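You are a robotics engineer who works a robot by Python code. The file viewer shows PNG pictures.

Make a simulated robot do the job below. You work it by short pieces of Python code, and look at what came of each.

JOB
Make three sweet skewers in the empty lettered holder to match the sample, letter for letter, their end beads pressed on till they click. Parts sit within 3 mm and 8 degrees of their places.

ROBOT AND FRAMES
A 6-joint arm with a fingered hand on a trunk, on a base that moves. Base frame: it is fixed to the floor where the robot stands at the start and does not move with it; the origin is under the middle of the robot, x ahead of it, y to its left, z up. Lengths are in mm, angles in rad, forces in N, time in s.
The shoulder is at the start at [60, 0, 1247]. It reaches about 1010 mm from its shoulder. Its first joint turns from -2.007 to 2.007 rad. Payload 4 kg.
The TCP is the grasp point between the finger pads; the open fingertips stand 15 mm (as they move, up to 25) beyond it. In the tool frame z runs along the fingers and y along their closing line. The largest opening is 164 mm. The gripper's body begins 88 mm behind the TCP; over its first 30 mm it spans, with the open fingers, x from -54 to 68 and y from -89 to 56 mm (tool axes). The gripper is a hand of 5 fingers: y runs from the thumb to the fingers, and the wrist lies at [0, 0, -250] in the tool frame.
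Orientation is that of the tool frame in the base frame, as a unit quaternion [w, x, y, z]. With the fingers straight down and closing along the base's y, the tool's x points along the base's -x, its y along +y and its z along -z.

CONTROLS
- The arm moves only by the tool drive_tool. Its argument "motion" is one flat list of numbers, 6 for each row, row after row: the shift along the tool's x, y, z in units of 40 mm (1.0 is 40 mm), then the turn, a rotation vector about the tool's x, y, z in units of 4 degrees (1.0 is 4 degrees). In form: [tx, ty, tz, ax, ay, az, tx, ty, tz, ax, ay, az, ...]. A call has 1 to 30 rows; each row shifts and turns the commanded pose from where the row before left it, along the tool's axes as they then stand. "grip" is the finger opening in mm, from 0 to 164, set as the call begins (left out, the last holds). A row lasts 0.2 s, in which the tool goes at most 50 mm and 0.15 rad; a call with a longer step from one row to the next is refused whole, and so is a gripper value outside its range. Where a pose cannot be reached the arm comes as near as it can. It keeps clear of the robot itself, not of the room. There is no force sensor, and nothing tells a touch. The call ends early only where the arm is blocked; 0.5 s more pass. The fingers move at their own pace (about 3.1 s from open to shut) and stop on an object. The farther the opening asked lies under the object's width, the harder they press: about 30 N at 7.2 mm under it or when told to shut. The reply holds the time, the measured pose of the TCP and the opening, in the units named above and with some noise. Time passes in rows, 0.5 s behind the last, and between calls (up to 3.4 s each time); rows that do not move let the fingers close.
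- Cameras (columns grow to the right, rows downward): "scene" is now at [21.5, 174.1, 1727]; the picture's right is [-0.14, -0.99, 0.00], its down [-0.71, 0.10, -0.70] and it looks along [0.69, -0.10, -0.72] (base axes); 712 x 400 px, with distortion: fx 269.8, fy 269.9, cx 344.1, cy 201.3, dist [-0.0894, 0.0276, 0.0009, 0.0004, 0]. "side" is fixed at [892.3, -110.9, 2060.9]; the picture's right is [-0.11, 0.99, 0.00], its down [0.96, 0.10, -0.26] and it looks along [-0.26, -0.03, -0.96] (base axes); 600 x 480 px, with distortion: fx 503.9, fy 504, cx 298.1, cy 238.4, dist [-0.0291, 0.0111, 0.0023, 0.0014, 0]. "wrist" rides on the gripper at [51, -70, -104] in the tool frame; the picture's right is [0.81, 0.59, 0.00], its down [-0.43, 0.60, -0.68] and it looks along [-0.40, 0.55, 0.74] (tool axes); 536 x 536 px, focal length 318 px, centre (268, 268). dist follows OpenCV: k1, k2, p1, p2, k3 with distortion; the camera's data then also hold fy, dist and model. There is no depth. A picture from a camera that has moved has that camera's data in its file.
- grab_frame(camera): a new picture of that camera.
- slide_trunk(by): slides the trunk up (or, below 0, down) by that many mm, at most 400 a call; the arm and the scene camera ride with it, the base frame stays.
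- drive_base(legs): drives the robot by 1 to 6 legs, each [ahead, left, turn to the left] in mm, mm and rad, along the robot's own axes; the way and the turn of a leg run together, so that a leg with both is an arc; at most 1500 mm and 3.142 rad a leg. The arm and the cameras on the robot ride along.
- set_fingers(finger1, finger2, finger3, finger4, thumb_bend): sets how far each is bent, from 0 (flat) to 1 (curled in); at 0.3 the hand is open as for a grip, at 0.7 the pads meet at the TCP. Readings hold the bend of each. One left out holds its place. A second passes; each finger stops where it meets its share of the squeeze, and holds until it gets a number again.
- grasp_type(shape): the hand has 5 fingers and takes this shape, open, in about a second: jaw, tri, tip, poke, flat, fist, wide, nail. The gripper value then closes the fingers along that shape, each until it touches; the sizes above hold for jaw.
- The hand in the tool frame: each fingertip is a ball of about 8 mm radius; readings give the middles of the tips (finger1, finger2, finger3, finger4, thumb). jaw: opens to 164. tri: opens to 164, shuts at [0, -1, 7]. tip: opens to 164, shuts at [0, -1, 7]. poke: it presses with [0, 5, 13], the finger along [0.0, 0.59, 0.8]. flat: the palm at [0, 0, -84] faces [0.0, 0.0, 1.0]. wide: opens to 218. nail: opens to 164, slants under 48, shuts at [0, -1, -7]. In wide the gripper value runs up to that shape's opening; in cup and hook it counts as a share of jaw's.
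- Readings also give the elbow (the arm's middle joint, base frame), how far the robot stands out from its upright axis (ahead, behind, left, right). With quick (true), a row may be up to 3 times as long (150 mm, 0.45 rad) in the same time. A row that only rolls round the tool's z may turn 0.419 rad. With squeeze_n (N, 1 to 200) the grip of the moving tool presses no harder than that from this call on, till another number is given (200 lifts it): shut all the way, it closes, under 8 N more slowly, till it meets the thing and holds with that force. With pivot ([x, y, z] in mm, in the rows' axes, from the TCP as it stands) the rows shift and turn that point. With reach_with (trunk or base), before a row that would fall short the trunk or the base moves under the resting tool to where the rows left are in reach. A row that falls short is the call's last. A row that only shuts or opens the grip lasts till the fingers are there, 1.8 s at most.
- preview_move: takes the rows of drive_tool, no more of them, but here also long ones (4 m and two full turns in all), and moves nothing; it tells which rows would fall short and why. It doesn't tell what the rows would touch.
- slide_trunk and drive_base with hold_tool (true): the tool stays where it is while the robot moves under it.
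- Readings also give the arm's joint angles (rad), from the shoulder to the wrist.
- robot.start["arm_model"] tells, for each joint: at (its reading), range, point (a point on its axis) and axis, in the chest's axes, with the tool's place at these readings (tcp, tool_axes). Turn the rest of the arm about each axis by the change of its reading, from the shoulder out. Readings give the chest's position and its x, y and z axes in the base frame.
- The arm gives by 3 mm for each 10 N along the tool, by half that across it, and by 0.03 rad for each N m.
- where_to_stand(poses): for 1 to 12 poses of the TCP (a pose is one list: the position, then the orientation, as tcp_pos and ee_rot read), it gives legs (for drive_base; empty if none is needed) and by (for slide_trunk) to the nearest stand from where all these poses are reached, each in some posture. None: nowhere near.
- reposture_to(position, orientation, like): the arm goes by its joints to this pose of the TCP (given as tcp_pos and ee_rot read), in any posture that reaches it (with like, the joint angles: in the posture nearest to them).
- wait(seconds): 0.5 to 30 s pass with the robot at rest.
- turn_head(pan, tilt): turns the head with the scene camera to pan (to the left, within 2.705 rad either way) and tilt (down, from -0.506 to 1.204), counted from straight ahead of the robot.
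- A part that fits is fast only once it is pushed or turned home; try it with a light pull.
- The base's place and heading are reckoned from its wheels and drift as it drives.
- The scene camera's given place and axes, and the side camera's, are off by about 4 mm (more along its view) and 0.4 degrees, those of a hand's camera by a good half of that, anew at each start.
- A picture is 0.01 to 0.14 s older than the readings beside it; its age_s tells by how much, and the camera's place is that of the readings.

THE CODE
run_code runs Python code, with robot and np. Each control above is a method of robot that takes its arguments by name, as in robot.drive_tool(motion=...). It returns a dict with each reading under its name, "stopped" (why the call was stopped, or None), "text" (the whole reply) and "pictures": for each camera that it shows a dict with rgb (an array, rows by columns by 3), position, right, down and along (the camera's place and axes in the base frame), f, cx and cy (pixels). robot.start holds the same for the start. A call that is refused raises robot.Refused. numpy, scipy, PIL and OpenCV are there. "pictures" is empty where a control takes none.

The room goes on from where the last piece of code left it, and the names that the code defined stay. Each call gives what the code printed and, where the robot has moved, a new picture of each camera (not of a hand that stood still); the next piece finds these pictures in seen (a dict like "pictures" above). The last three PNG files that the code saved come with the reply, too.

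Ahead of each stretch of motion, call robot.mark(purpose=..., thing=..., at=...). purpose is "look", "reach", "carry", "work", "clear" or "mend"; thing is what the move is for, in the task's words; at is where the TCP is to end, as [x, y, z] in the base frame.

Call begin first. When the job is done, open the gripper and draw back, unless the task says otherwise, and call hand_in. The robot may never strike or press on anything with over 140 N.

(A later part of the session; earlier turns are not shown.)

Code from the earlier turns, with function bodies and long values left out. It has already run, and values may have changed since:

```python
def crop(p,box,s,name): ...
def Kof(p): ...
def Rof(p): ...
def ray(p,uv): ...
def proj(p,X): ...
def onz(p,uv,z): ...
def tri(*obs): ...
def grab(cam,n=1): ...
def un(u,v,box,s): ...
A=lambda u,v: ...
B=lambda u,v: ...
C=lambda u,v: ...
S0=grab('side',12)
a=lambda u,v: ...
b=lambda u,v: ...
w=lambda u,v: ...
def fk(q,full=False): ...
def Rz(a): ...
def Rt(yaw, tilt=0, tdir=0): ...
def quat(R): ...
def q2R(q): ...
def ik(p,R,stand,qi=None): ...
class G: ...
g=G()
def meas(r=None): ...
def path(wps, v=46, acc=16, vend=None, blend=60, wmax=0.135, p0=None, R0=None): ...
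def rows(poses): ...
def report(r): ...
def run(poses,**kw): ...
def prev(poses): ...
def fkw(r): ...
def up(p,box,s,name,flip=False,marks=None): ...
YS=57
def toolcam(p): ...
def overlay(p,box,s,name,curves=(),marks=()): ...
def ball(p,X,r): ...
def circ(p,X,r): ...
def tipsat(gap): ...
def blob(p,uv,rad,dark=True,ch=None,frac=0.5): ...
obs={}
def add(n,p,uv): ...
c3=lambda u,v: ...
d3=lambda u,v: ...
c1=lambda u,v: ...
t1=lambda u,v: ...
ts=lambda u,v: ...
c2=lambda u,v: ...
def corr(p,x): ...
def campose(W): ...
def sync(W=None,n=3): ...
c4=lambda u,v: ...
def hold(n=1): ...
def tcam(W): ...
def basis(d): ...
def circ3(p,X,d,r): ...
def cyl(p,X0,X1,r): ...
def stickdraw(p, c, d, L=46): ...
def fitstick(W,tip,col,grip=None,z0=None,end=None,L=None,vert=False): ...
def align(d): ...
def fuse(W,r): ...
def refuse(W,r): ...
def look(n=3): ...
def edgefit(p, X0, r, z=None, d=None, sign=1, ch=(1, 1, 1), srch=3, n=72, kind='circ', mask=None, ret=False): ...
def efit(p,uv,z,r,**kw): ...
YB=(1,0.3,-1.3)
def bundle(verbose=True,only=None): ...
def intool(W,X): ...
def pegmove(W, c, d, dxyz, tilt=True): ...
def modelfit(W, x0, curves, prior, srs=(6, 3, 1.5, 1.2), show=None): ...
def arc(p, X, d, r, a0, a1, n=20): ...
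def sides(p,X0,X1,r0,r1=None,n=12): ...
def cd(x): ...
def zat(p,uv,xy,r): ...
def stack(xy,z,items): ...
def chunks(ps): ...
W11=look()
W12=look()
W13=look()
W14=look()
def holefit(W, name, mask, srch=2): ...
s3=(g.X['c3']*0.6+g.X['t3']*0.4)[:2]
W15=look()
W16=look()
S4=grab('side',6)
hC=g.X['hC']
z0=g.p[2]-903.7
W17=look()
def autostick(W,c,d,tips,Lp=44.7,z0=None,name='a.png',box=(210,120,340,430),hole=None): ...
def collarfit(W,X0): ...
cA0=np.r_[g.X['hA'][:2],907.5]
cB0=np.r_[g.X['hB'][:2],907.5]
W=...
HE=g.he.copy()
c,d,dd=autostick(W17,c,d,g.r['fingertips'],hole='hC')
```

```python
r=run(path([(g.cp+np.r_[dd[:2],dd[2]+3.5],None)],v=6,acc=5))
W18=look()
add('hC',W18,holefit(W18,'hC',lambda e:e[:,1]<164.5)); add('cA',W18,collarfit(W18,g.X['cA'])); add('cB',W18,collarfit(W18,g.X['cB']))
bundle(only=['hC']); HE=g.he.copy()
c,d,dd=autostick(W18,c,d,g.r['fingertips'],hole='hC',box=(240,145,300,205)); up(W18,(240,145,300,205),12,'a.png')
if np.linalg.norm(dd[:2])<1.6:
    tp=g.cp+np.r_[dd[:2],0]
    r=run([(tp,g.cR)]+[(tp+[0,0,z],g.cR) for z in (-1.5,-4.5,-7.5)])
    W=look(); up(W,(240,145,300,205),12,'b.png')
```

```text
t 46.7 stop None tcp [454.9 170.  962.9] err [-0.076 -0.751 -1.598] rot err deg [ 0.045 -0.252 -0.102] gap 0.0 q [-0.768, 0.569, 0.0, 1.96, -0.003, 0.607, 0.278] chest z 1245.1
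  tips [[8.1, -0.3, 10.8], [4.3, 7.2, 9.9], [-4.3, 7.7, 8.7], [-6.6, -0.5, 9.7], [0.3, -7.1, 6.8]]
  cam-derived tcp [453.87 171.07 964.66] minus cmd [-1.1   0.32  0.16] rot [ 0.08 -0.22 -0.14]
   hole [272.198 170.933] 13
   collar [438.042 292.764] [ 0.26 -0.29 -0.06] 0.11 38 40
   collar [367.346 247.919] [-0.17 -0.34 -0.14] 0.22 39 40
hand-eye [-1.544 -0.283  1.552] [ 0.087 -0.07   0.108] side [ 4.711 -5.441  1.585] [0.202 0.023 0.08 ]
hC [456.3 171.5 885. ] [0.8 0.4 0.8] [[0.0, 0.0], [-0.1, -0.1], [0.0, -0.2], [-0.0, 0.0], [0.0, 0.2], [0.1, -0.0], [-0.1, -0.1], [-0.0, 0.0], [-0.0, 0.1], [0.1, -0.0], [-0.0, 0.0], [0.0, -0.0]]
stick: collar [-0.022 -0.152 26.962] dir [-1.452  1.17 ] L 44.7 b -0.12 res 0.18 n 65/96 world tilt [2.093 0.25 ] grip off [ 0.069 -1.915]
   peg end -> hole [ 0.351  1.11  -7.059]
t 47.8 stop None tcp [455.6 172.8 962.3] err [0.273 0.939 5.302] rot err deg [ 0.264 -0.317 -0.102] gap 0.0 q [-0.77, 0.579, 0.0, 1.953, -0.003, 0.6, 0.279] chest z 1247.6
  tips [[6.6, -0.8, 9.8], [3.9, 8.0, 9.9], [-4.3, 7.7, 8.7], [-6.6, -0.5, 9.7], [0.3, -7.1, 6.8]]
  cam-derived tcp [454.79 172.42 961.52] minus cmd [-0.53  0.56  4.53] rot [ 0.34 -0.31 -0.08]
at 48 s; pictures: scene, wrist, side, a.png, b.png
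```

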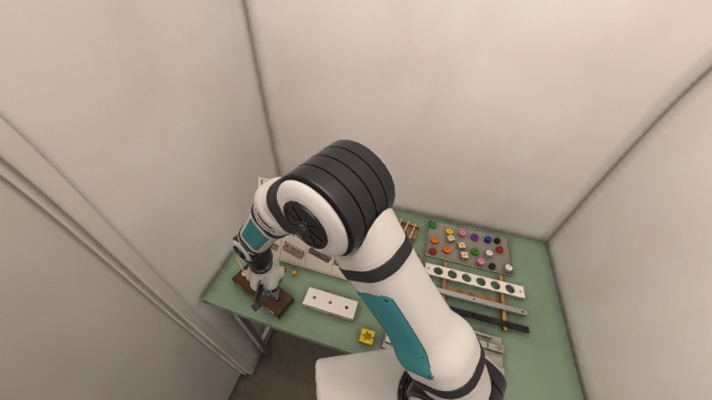

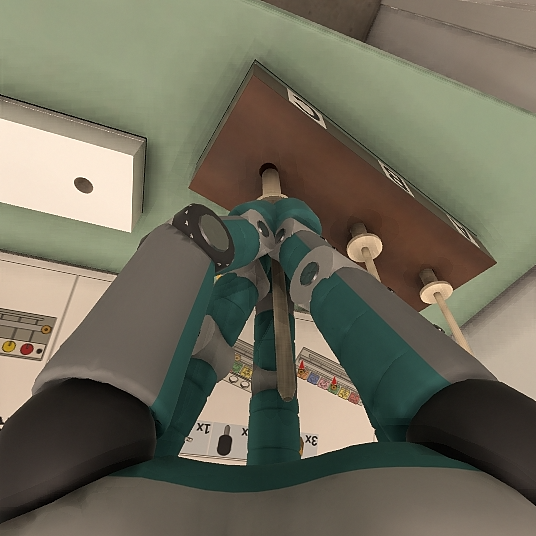

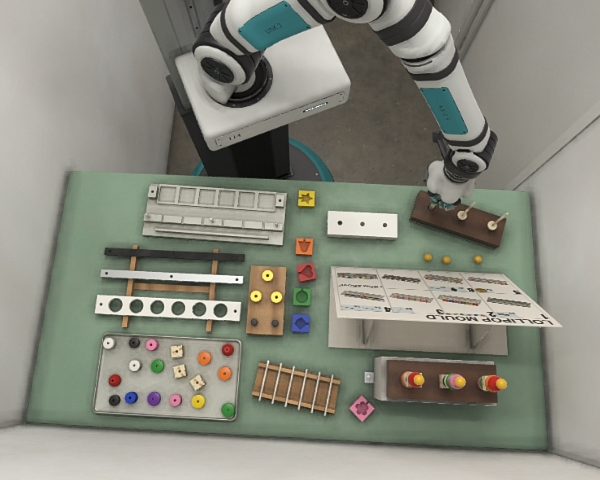

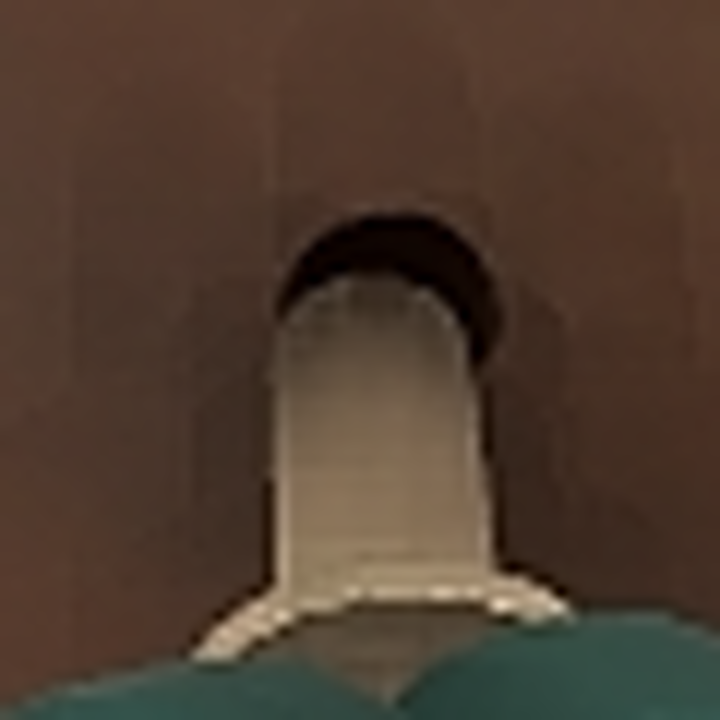

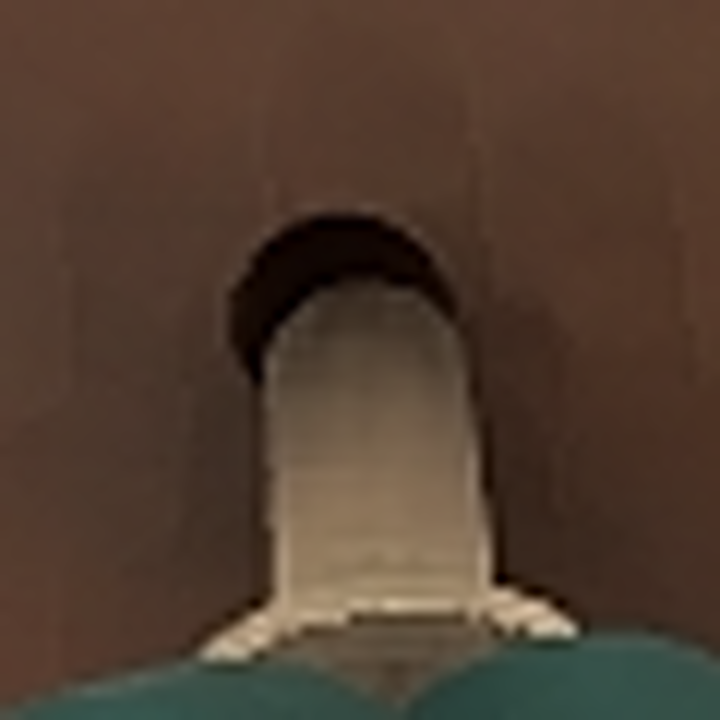

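```python
Wk=W
add('hC',Wk,holefit(Wk,'hC',lambda e:(e[:,1]<166)|((e[:,0]<261.5)&(e[:,1]<175)))); add('cA',Wk,collarfit(Wk,g.X['cA'])); add('cB',Wk,collarfit(Wk,g.X['cB']))
bundle(only=['hC']); HE=g.he.copy()
c,d=fitstick(Wk,np.array([287.5,399.5]),np.array([273,211.5]),grip=np.mean(g.r['fingertips'],0))
ck,dk,ddk=autostick(Wk,c,d,g.r['fingertips'],hole='hC')
t18=g.log[-2][2]['fingertips']
up(W18,(260,370,310,420),10,'c.png')
c,d=fitstick(W18,np.array([285,398.5]),np.array([272.8,210]),grip=np.mean(t18,0))
_=autostick(W18,c,d,t18,hole='hC',z0=30.8,name='b.png')
```

```text
hole [267.938 171.185] 27
   collar [436.301 293.593] [ 1.08 -0.52 -0.04] 0.1 39 40
   collar [364.368 249.111] [ 1.18 -0.44 -0.02] 0.12 40 40
hand-eye [-1.53  -0.283  1.704] [ 0.089 -0.065  0.114] side [ 4.722 -5.367  1.799] [0.206 0.021 0.081]
hC [456.5 171.5 885. ] [0.8 0.4 0.8] [[0.0, 0.1], [-0.1, -0.1], [0.0, -0.2], [-0.0, 0.0], [0.0, 0.2], [0.1, -0.0], [-0.1, -0.1], [-0.0, 0.0], [-0.0, 0.1], [0.1, -0.0], [-0.0, -0.0], [0.0, -0.0], [0.1, -0.0]]
collar [-0.132  0.782 31.567] dir deg [-0.833 -2.055] at grip [0.197 1.592 9.   ] res [-0.   0.  -0.   0.   0.2  0.1]
stick: collar [-0.283  0.84  31.053] dir [-1.276 -1.414] L 44.7 b 0.06 res 0.27 n 75/96 world tilt [ 0.611 -1.58 ] grip off [ 0.229 -0.075]
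   peg end -> hole [ 0.813 -0.71  -0.551]
collar [ 0.103  0.315 32.12 ] dir deg [-0.15  -2.399] at grip [0.163 1.284 9.   ] res [ 0.  -0.   0.  -0.  -0.2 -0.1]
stick: collar [ 0.252  0.514 30.797] dir [-1.779 -0.328] L 44.7 b -0.02 res 0.22 n 74/96 world tilt [ 1.549 -1.183] grip off [ 0.564 -0.762]
   peg end -> hole [ 0.725  1.541 -3.328]
at 48 s; pictures: a.png, c.png, b.png
```

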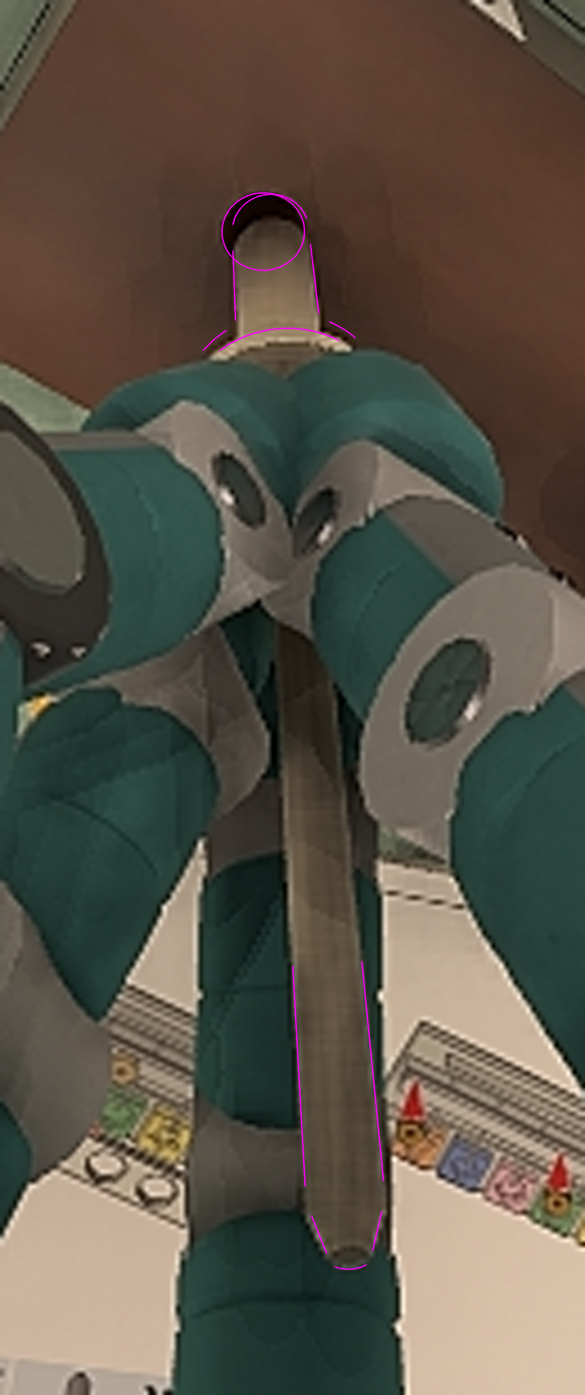

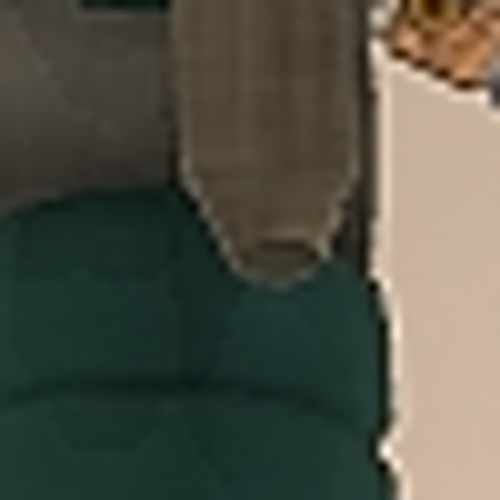

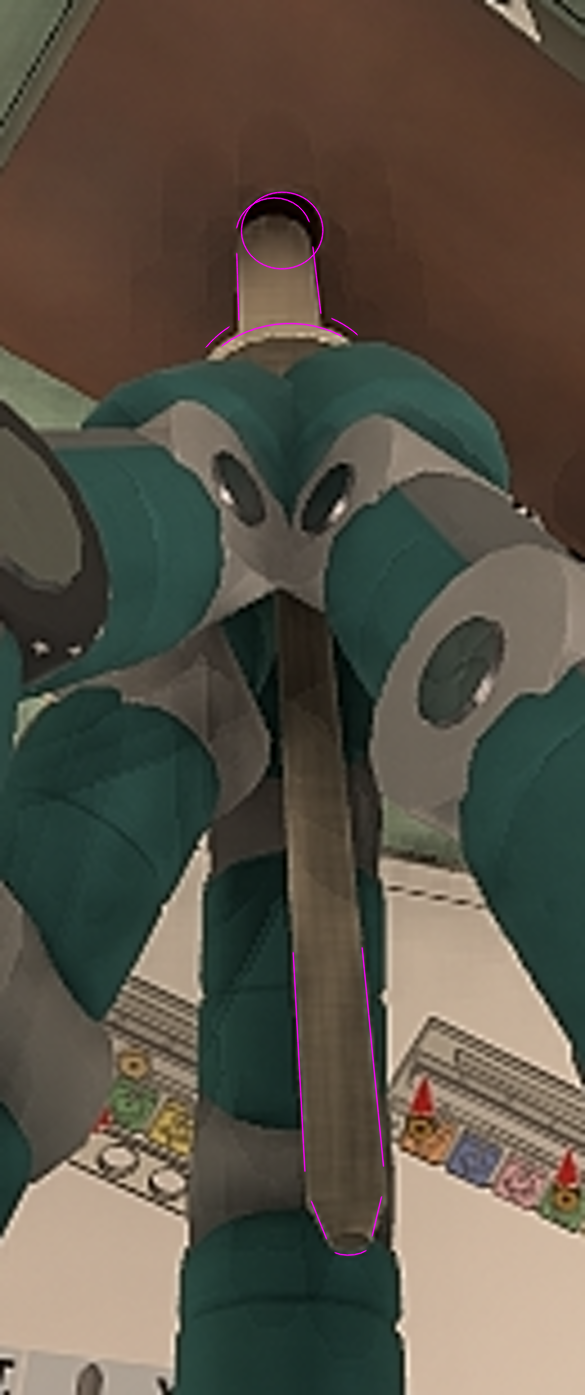

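```python
def pegoff(W,apex,z,hole):
    cm=g.cams[id(W)]; X=onz(cm,apex,z); u=X[:2]-cm['position'][:2]; u/=np.linalg.norm(u)
    return g.X[hole][:2]-(X[:2]+5*u)
for z in (885,886,887): print(z,pegoff(Wk,(270.2,167.7),z,'hC'))
for z in (887.5,888.5,889.5): print(z,pegoff(W18,(270.4,167.0),z,'hC'))
print(g.cams[id(W18)]['position'],g.cams[id(Wk)]['position'])
dxy=pegoff(Wk,(270.2,167.7),886,'hC')
dxy=dxy+np.array([0,0.7])
tp=g.cp+np.r_[dxy,7.0]
r=run([(g.cp+[0,0,6],g.cR),(tp,g.cR)])
W19=look(); up(W19,(240,145,300,205),12,'a.png')
```

```text
885 [-2.107 -2.328]
886 [-1.664 -2.148]
887 [-1.222 -1.967]
887.5 [-1.601  0.513]
888.5 [-1.162  0.689]
889.5 [-0.723  0.865]
[ 374.897  137.627 1066.472] [ 374.839  139.598 1063.745]
t 48.6 stop None tcp [453.7 171.  963.1] err [ 0.037  0.586 -0.898] rot err deg [ 0.077 -0.142 -0.102] gap 0.0 q [-0.771, 0.569, 0.0, 1.963, -0.003, 0.604, 0.281] chest z 1246.2
  tips [[6.6, -0.8, 9.8], [3.9, 8.0, 9.9], [-4.3, 7.7, 8.7], [-6.6, -0.5, 9.7], [0.3, -7.1, 6.8]]
  cam-derived tcp [452.59 170.56 964.02] minus cmd [-1.08  0.15  0.02] rot [ 0.07 -0.2  -0.06]
at 49 s; pictures: scene, wrist, side, a.png
```

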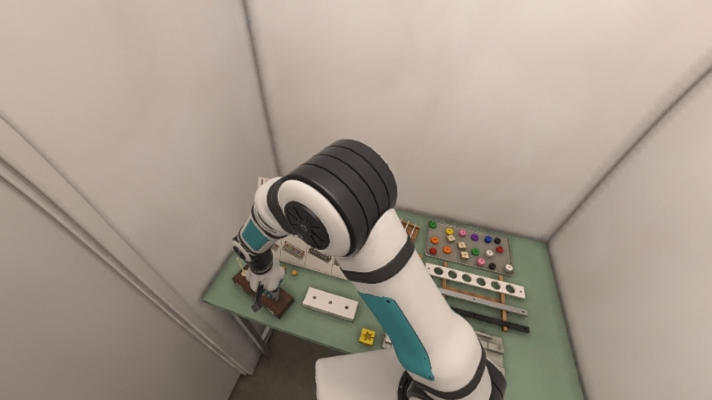

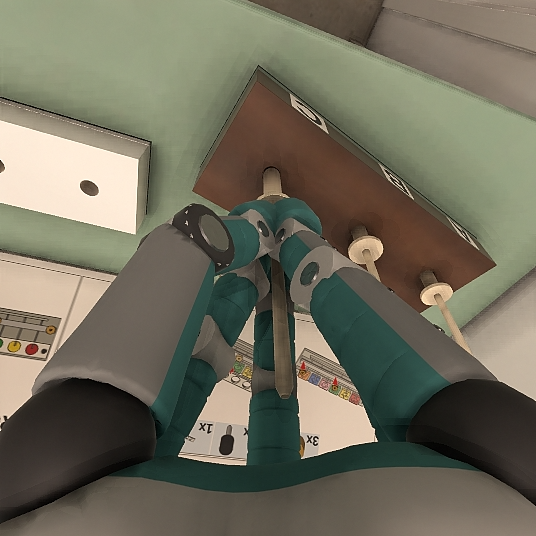

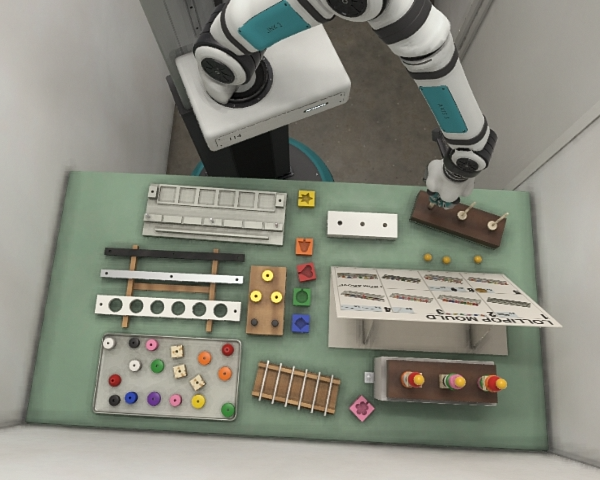

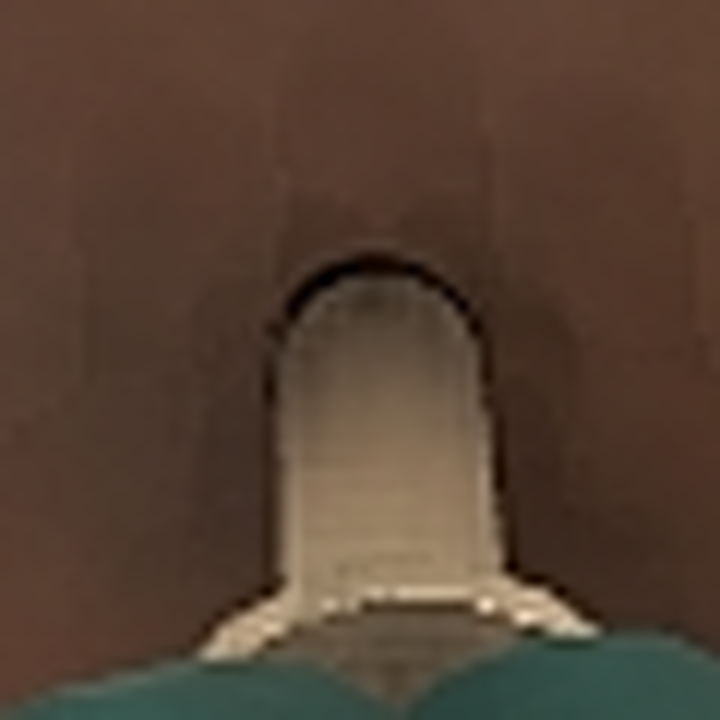

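```python
def zshort():
    W=look(1); return g.p[2]-g.cp[2]
r=run([(g.cp+[0.2,0.1,z],g.cR) for z in (-2,-4.5,-7)])
zs=zshort(); print('short',zs)
if zs<1.0:
    r=run(path([(g.cp+[0,0,-18.5],None)],v=10,acc=8))
W=look(); up(W,(240,145,300,205),12,'a.png')
```

```text
t 49.7 stop None tcp [454.2 169.9 955.9] err [ 0.337 -0.614 -1.098] rot err deg [ 0.077 -0.142 -0.102] gap 0.0 q [-0.77, 0.583, 0.0, 1.96, -0.003, 0.592, 0.279] chest z 1246.3
  tips [[6.8, -0.3, 9.8], [3.9, 8.0, 9.9], [-4.3, 7.7, 8.7], [-6.6, -0.5, 9.7], [0.3, -6.0, 7.0]]
  cam-derived tcp [453.61 171.13 956.57] minus cmd [-0.25  0.62 -0.43] rot [ 0.14 -0.28 -0.03]
short -0.7643552181486939
t 51.0 stop None tcp [454.2 171.4 939.6] err [0.337 0.886 1.102] rot err deg [ 0.155 -0.285 -0.102] gap 0.0 q [-0.771, 0.623, 0.0, 1.955, -0.005, 0.559, 0.281] chest z 1246.3
  tips [[6.8, -0.3, 9.8], [3.9, 8.0, 9.9], [-4.3, 7.7, 8.7], [-6.6, -0.5, 9.7], [0.3, -6.0, 7.0]]
  cam-derived tcp [453.52 171.43 940.15] minus cmd [-0.34  0.91  1.66] rot [ 0.19 -0.32 -0.09]
at 51 s; pictures: scene, wrist, side, a.png
```

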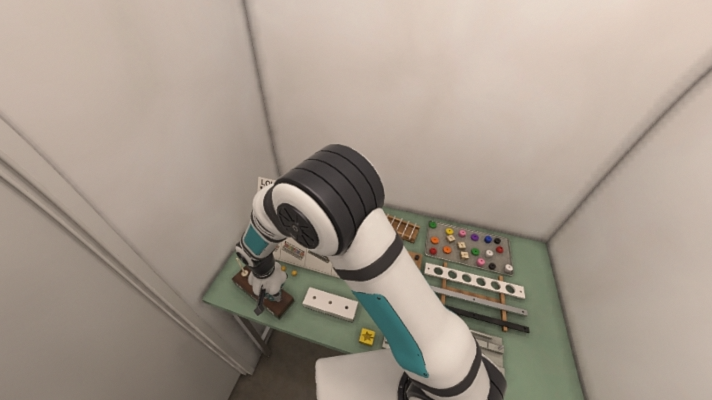

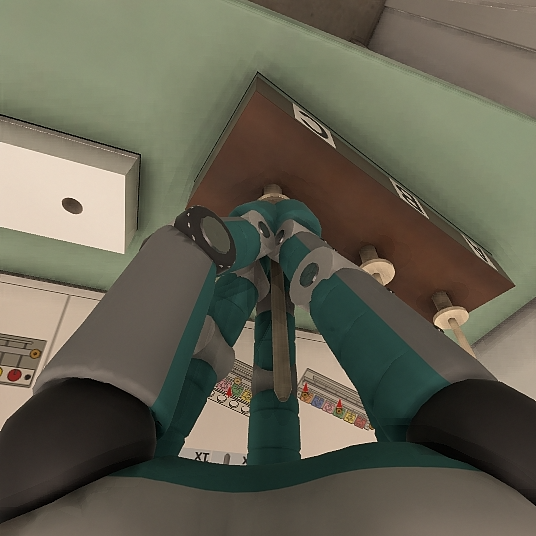

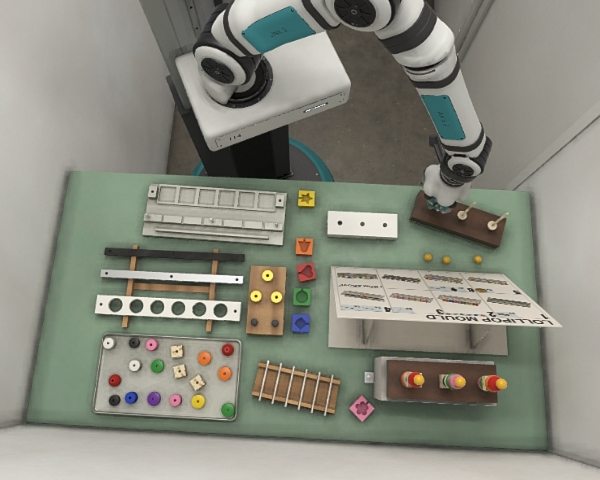

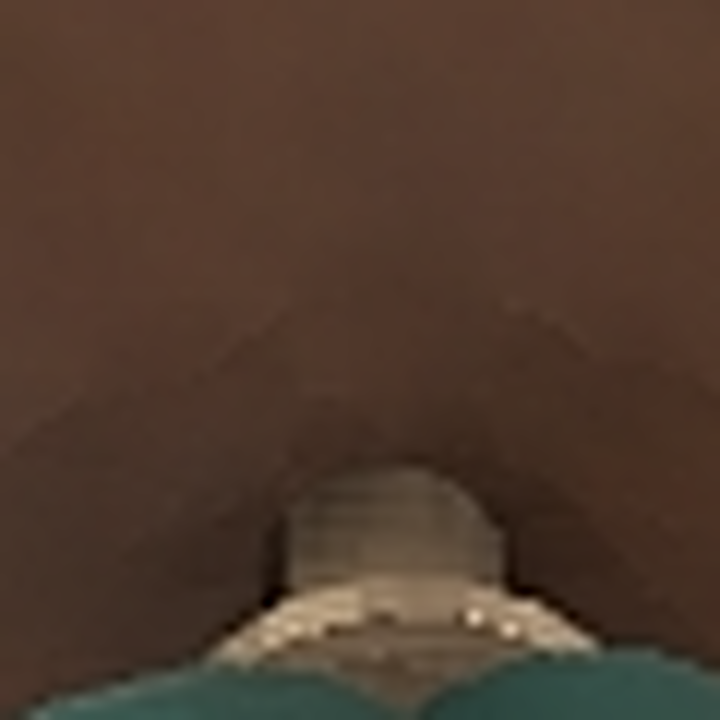

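```python
robot.mark(purpose='clear',thing='stick in C',at=[float(g.cp[0]),float(g.cp[1]),1036])
r=run(hold(1)+path([(np.r_[g.cp[:2],1034],g.cR)],v=40,acc=16,vend=30),grip=30)
W20=look()
Sc=corr(S0,g.sc)
HT=dict(white=20,black=12,pink=20,nou=18,orange=10,red=20,green=10,blue=20,purple=10,yellow=10)
RAD=dict(white=13,black=12,pink=13,nou=13,orange=15,red=13,green=15,blue=13,purple=15,yellow=15)
kind=lambda n:n.rstrip('123')
tpx={'white1':(208,163),'black1':(436,159),'pink1':(594,177),'nou1':(826,236),'orange1':(1074,298),'red1':(1277,221),'white2':(443,363),'green1':(646,367),'nou2':(851,414),'orange2':(1256,436),'red2':(248,499),'nou3':(1009,517),'black2':(257,678),'blue':(405,655),'purple':(613,663),'pink2':(810,678),'yellow':(1016,686),'green2':(1286,764)}
SW={}
for n,v in tpx.items():
    uv=blob(S0,ts(*v),2.3); SW[n]=onz(Sc,uv,854.5+HT[kind(n)]); tpx[n]=uv; print(n,SW[n].round(1))
robot.mark(purpose='reach',thing='orange sweet for C',at=[float(SW['orange1'][0]),float(SW['orange1'][1]),871])
ps=path([((560,-70,1036),None,90),((720,-230,1000),None,90),(np.r_[SW['orange1'][:2],945],Rt(57))],v=48,acc=16)
r=run(ps,grip=42)
T1=look(); S5=grab('side',6)
up(W20,(150,50,536,400),3.5,'a.png'); up(T1,(0,0,536,400),2.8,'b.png'); up(S5,(400,170,530,270),8,'c.png')
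```

```text
t 53.9 stop None tcp [ 452.4  171.4 1033.5] err [-1.463  0.886 -0.5  ] rot err deg [ 0.077 -0.142 -0.102] gap 31.0 q [-0.771, 0.424, 0.0, 1.962, -0.003, 0.749, 0.279] chest z 1246.3
  tips [[21.9, -6.3, 7.5], [12.4, 18.2, 6.6], [-14.7, 18.6, 6.0], [-22.1, -7.1, 6.2], [0.5, -22.0, 5.4]]
  cam-derived tcp [ 452.37  170.44 1032.85] minus cmd [-1.49 -0.07 -1.15] rot [ 0.2  -0.31 -0.02]
white1 [ 864.4 -554.4  874.5]
black1 [ 857.4 -498.3  866.5]
pink1 [ 857.2 -453.8  874.5]
nou1 [ 865.4 -392.2  872.5]
orange1 [ 873.2 -328.3  864.5]
red1 [ 848.8 -276.8  874.5]
white2 [ 907.3 -484.1  874.5]
green1 [ 902.7 -435.1  864.5]
nou2 [ 908.1 -378.2  872.5]
orange2 [ 902.4 -275.8  864.5]
red2 [ 945.9 -526.7  874.5]
nou3 [ 928.6 -334.1  872.5]
black2 [ 989.1 -519.1  866.5]
blue [ 978.6 -479.9  874.5]
purple [ 975.6 -430.3  864.5]
pink2 [ 972.3 -377.7  874.5]
yellow [ 969.2 -327.4  864.5]
green2 [ 980.  -257.   864.5]
t 58.3 stop None tcp [ 871.3 -330.7  944.9] err [-1.942 -2.418 -0.1  ] rot err deg [ 0.077 -0.142 -0.102] gap 42.7 q [0.559, 0.752, 0.0, 1.684, 0.005, 0.702, -1.058] chest z 1246.1
  tips [[28.5, -9.0, 7.2], [16.6, 24.0, 5.9], [-16.8, 22.7, 5.3], [-27.4, -9.2, 5.7], [-0.2, -29.2, 5.7]]
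  cam-derived tcp [ 870.5  -328.93  943.89] minus cmd [-2.75 -0.65 -1.11] rot [ 0.17 -0.21 -0.04]
at 58 s; pictures: scene, wrist, side, a.png, b.png, c.png
```

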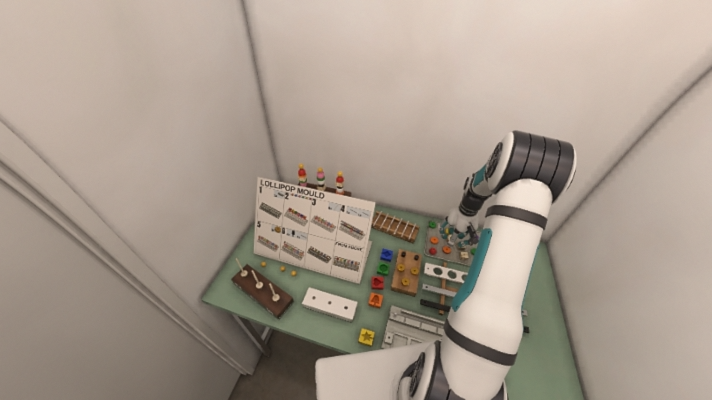

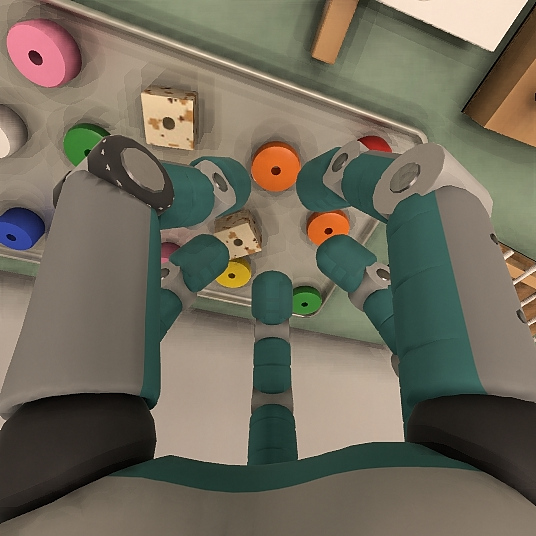

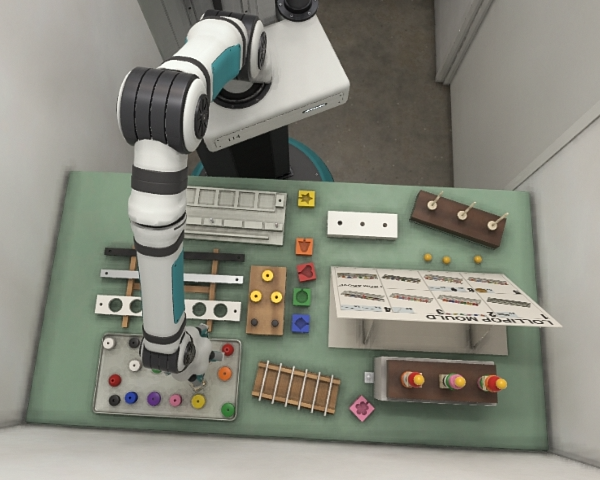

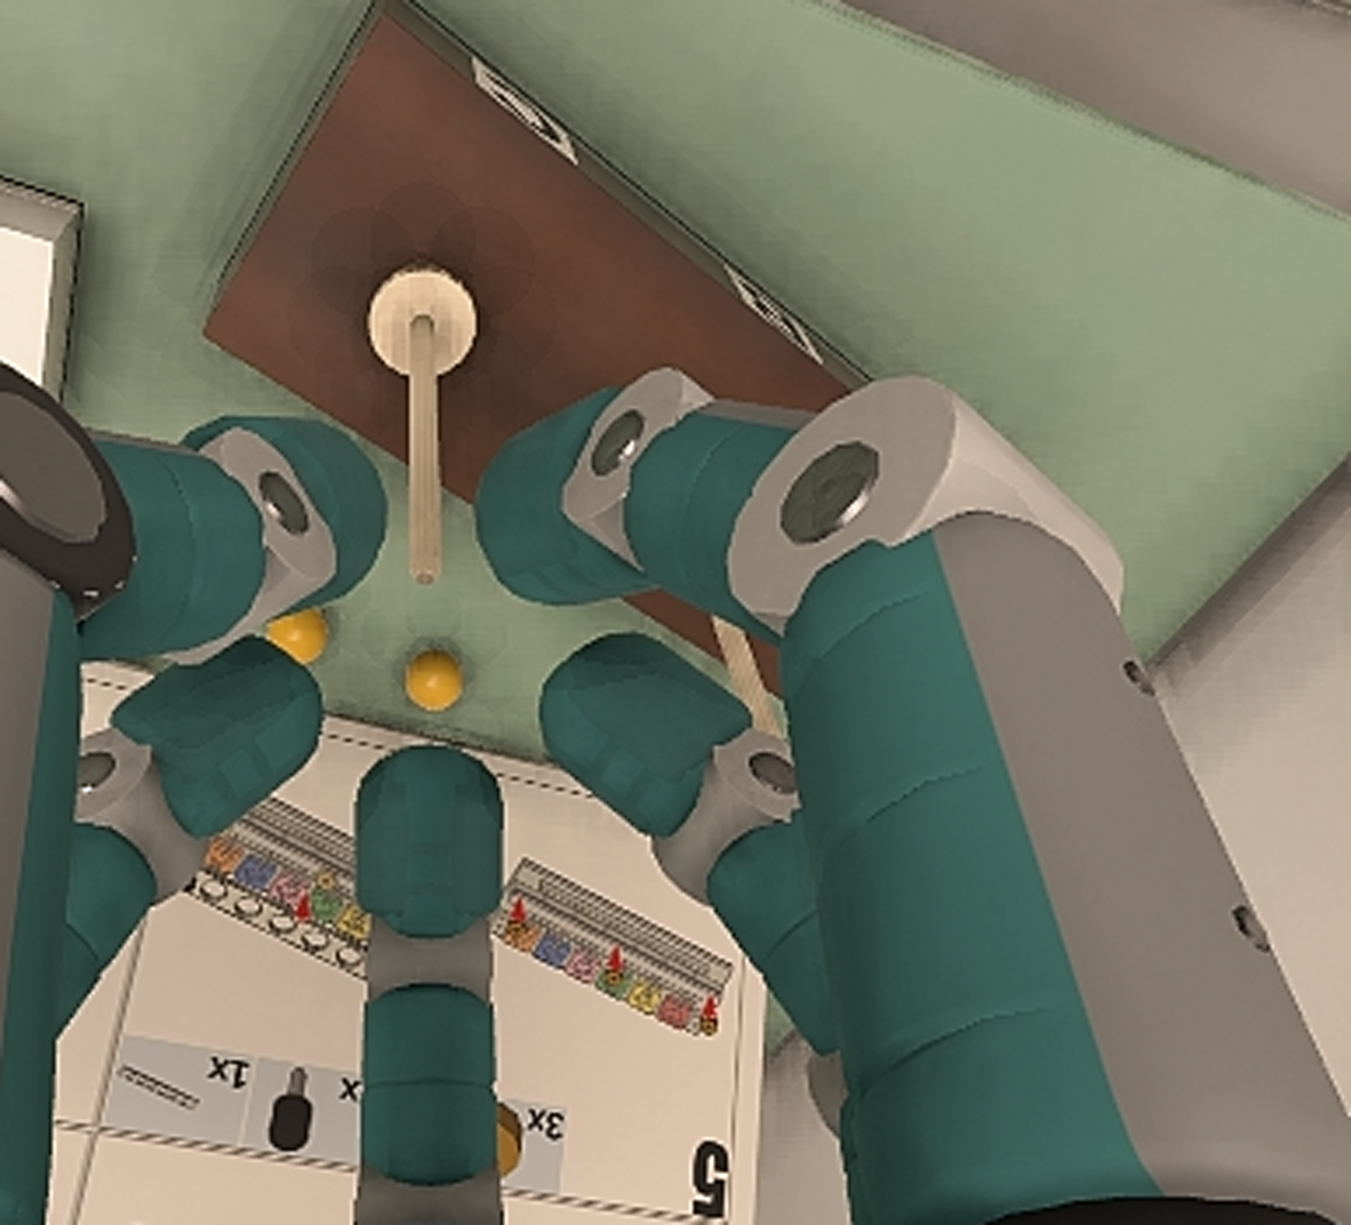

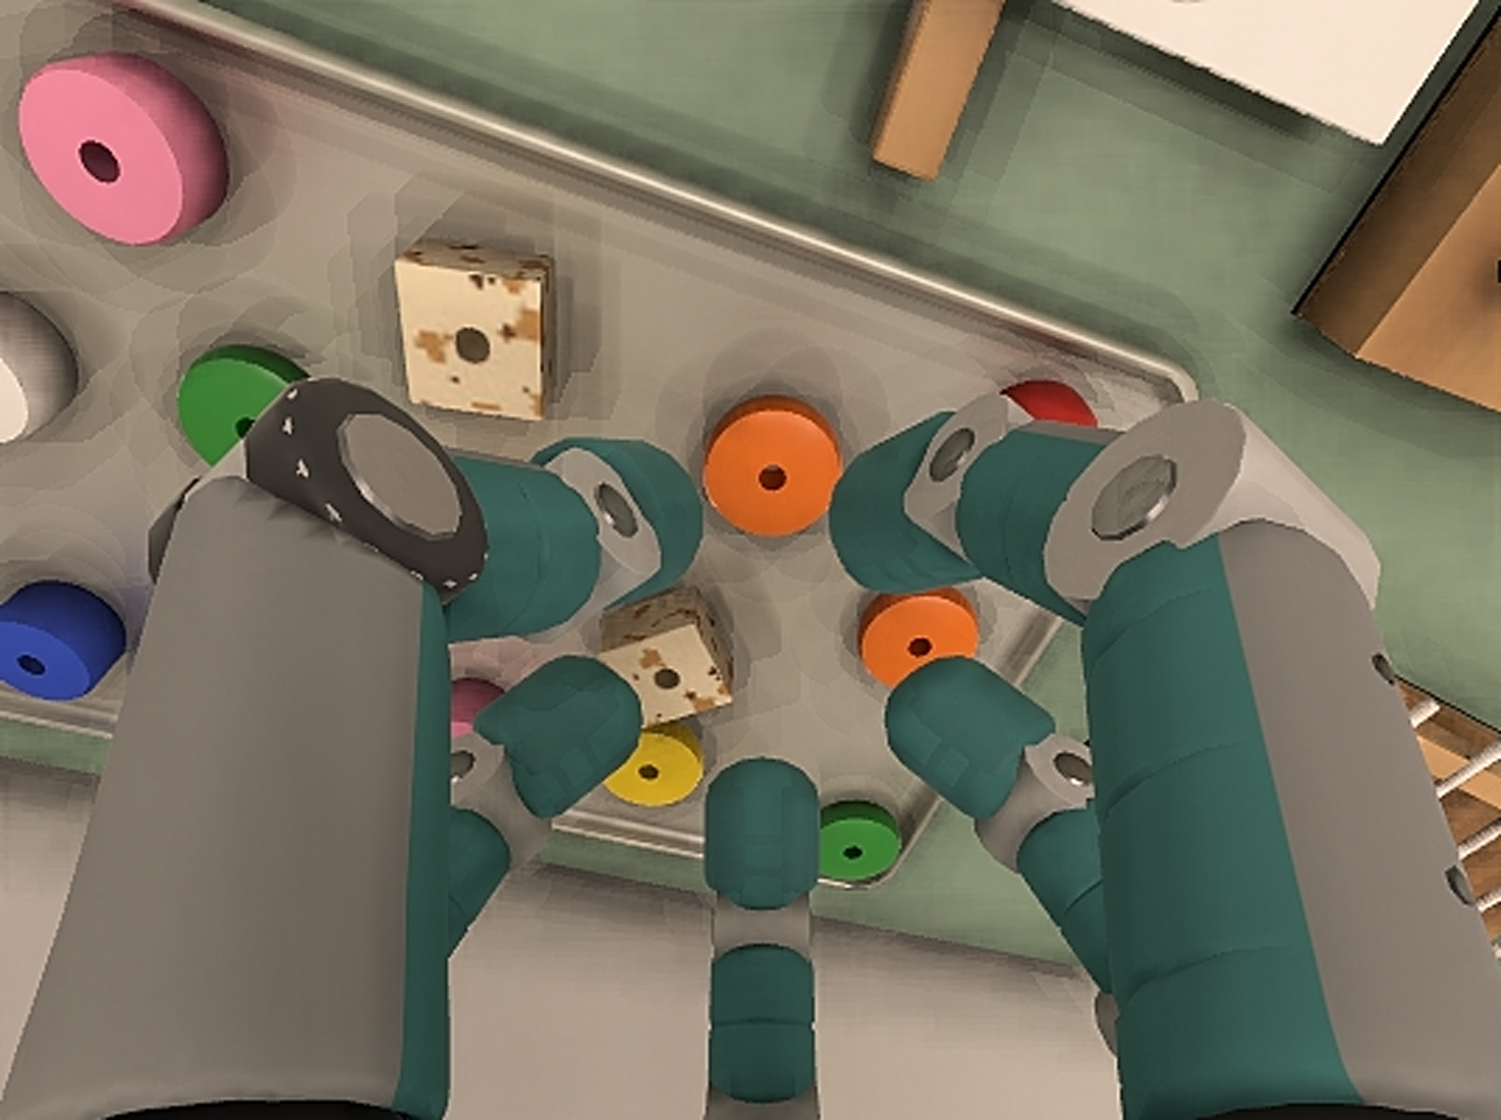

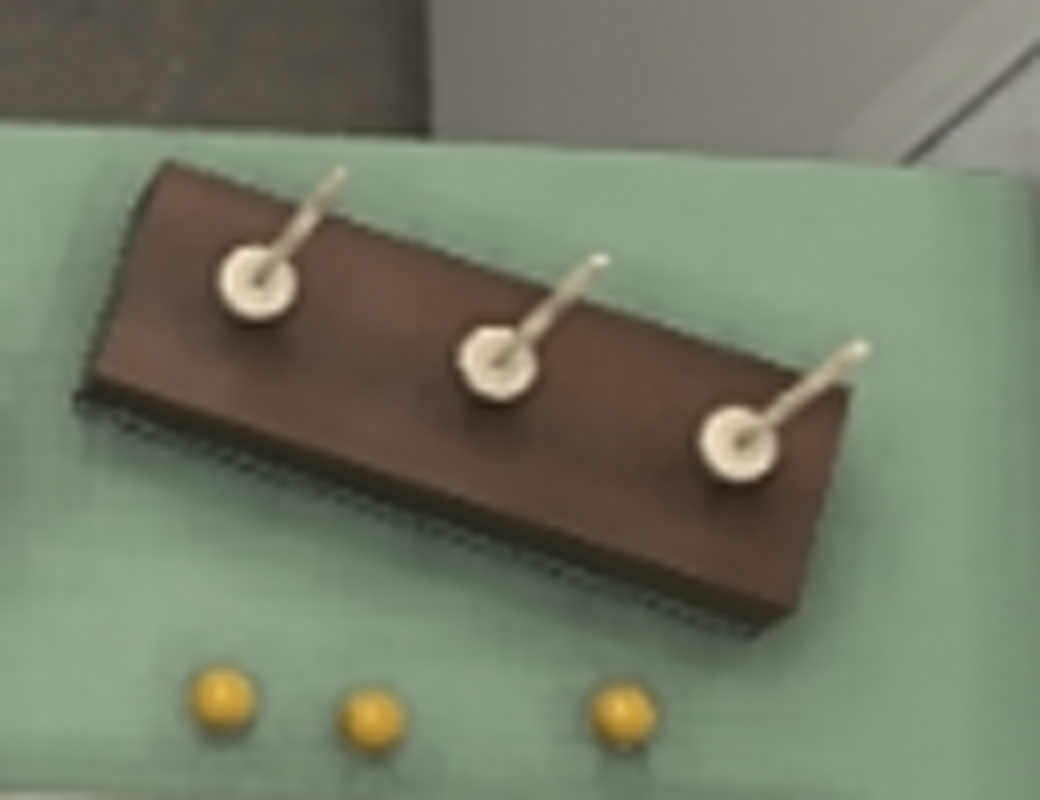

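```python
e=lambda u,v:un(u,v,(0,0),2.8)
for n in tpx:
    if n not in obs: add(n,S0,tpx[n])
for n,uv in [('pink1',e(98,161)),('nou1',e(472,345)),('orange1',e(772,477)),('orange2',e(919,647)),('nou3',e(666,679)),('yellow',e(649,772)),('green2',e(853,851)),('blue',e(31,663))]:
    add(n,T1,efit(T1,uv,SW[n][2],3.0,srch=2))
add('cC',S0,un(258,283,(400,170),8)); add('cC',W20,collarfit(W20,np.r_[g.X['hC'][:2],906.3]))
add('b2',W20,efit(W20,un(434,680,(150,50),3.5),860,9,kind='ball',ch=YB,sign=-1))
add('tC',W20,un(425,577,(150,50),3.5)); add('tC',S0,un(341,172,(400,170),8))
add('tA',W15,un(1018,749,(100,50),4)); add('tA',S0,un(861,348,(400,170),8)); add('tB',S0,un(601,260,(400,170),8))
bundle(only=list(tpx)+['cC','tC','tA','b2','hC']); HE=g.he.copy()
Tc=g.cams[id(T1)]
X=g.X['orange1']; print(edgefit(Tc,X,15,ret=True,sign=-1,ch=(1,0,-1),mask=lambda q:q[:,1]>172))
overlay(T1,(230,120,330,220),10,'a.png',[circ(Tc,X,15),circ(Tc,X-[0,0,10],15),circ(Tc,X,3)])
X=g.X['pink1']; overlay(T1,(0,0,110,110),9,'b.png',[circ(Tc,X,13),circ(Tc,X-[0,0,20],13),circ(Tc,X,3)])
up(T1,(270,270,350,340),12,'c.png')
```

```text
efit [35.11 57.42] r 2.93 res 0.10 n 59
   efit [168.24 123.02] r 3.30 res 0.10 n 59
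   efit [275.45 170.31] r 2.90 res 0.10 n 58
   efit [328.08 230.71] r 2.85 res 0.10 n 59
   efit [237.73 242.05] r 3.20 res 0.08 n 59
   efit [231.16 275.37] r 2.79 res 0.09 n 59
   efit [304.13 304.11] r 2.77 res 0.12 n 59
   efit [ 10.79 237.1 ] r 2.89 res 0.10 n 59
   collar [270.169 143.091] [ 0.06 -0.61 -0.19] 0.15 39 40
   efit [273.46 243.92] r 8.70 res 0.15 n 59
hand-eye [-1.607 -0.083  2.44 ] [ 0.077 -0.083  0.094] side [ 6.05  -3.547  2.9  ] [0.141 0.052 0.073]
hC [457.  171.8 884.8] [0.7 0.4 0.8] [[-0.0, 0.1], [-0.1, -0.1], [0.0, -0.1], [0.0, 0.0], [0.0, 0.2], [0.1, -0.0], [-0.1, -0.1], [-0.0, 0.0], [-0.1, 0.1], [0.1, -0.0], [-0.0, -0.0], [0.0, -0.0], [0.1, -0.0]]
pink1 [ 857.2 -452.5  874.2] [0.7 0.7 1.2] [[0.2, 0.0], [-0.0, -0.0], [-0.0, -0.0]]
nou1 [ 865.6 -391.4  871.6] [0.7 0.7 1.3] [[0.0, 0.1], [0.2, -0.0], [-0.0, 0.1]]
nou3 [ 928.7 -333.3  871.4] [0.8 0.7 1.3] [[0.0, 0.1], [-0.2, 0.4], [-0.1, -0.2]]
orange1 [ 873.  -327.1  864.2] [0.7 0.7 1.4] [[0.1, -0.1], [-0.0, -0.0], [-0.0, 0.0]]
orange2 [ 902.2 -275.   863.6] [0.7 0.7 1.2] [[0.1, -0.1], [0.1, -0.2], [0.0, 0.1]]
red1 [ 848.9 -276.1  873.5] [0.7 0.8 1.3] [[-0.0, 0.0], [0.0, 0.0]]
b2 [577.8 223.5 859.4] [0.8 0.4 0.9] [[-0.0, 0.1], [0.1, -0.1], [-0.2, -0.0], [0.1, -0.0], [0.1, 0.1]]
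blue [ 978.5 -479.3  873.6] [0.9 0.8 1.3] [[-0.1, -0.0], [0.0, 0.0]]
yellow [ 969.2 -326.7  863.7] [0.9 0.7 1.3] [[-0.0, 0.0], [0.0, -0.0]]
green2 [ 980.2 -256.6  863.6] [0.8 0.7 1.2] [[-0.2, 0.1], [0.1, -0.0]]
cC [457.9 172.4 905.3] [0.8 0.5 1.4] [[0.0, 0.0], [-0.0, -0.0]]
tC [457.3 172.1 999.1] [0.8 0.5 1.1] [[-0.0, -0.0], [0.2, 0.0]]
tA [492.7 317.7 998.4] [0.9 0.7 0.9] [[-0.0, -0.0], [0.1, -0.1]]
(array([275.355, 169.237]), np.float64(14.720774323050668), 0.16652717286589244, 28)
at 58 s; pictures: a.png, b.png, c.png
```

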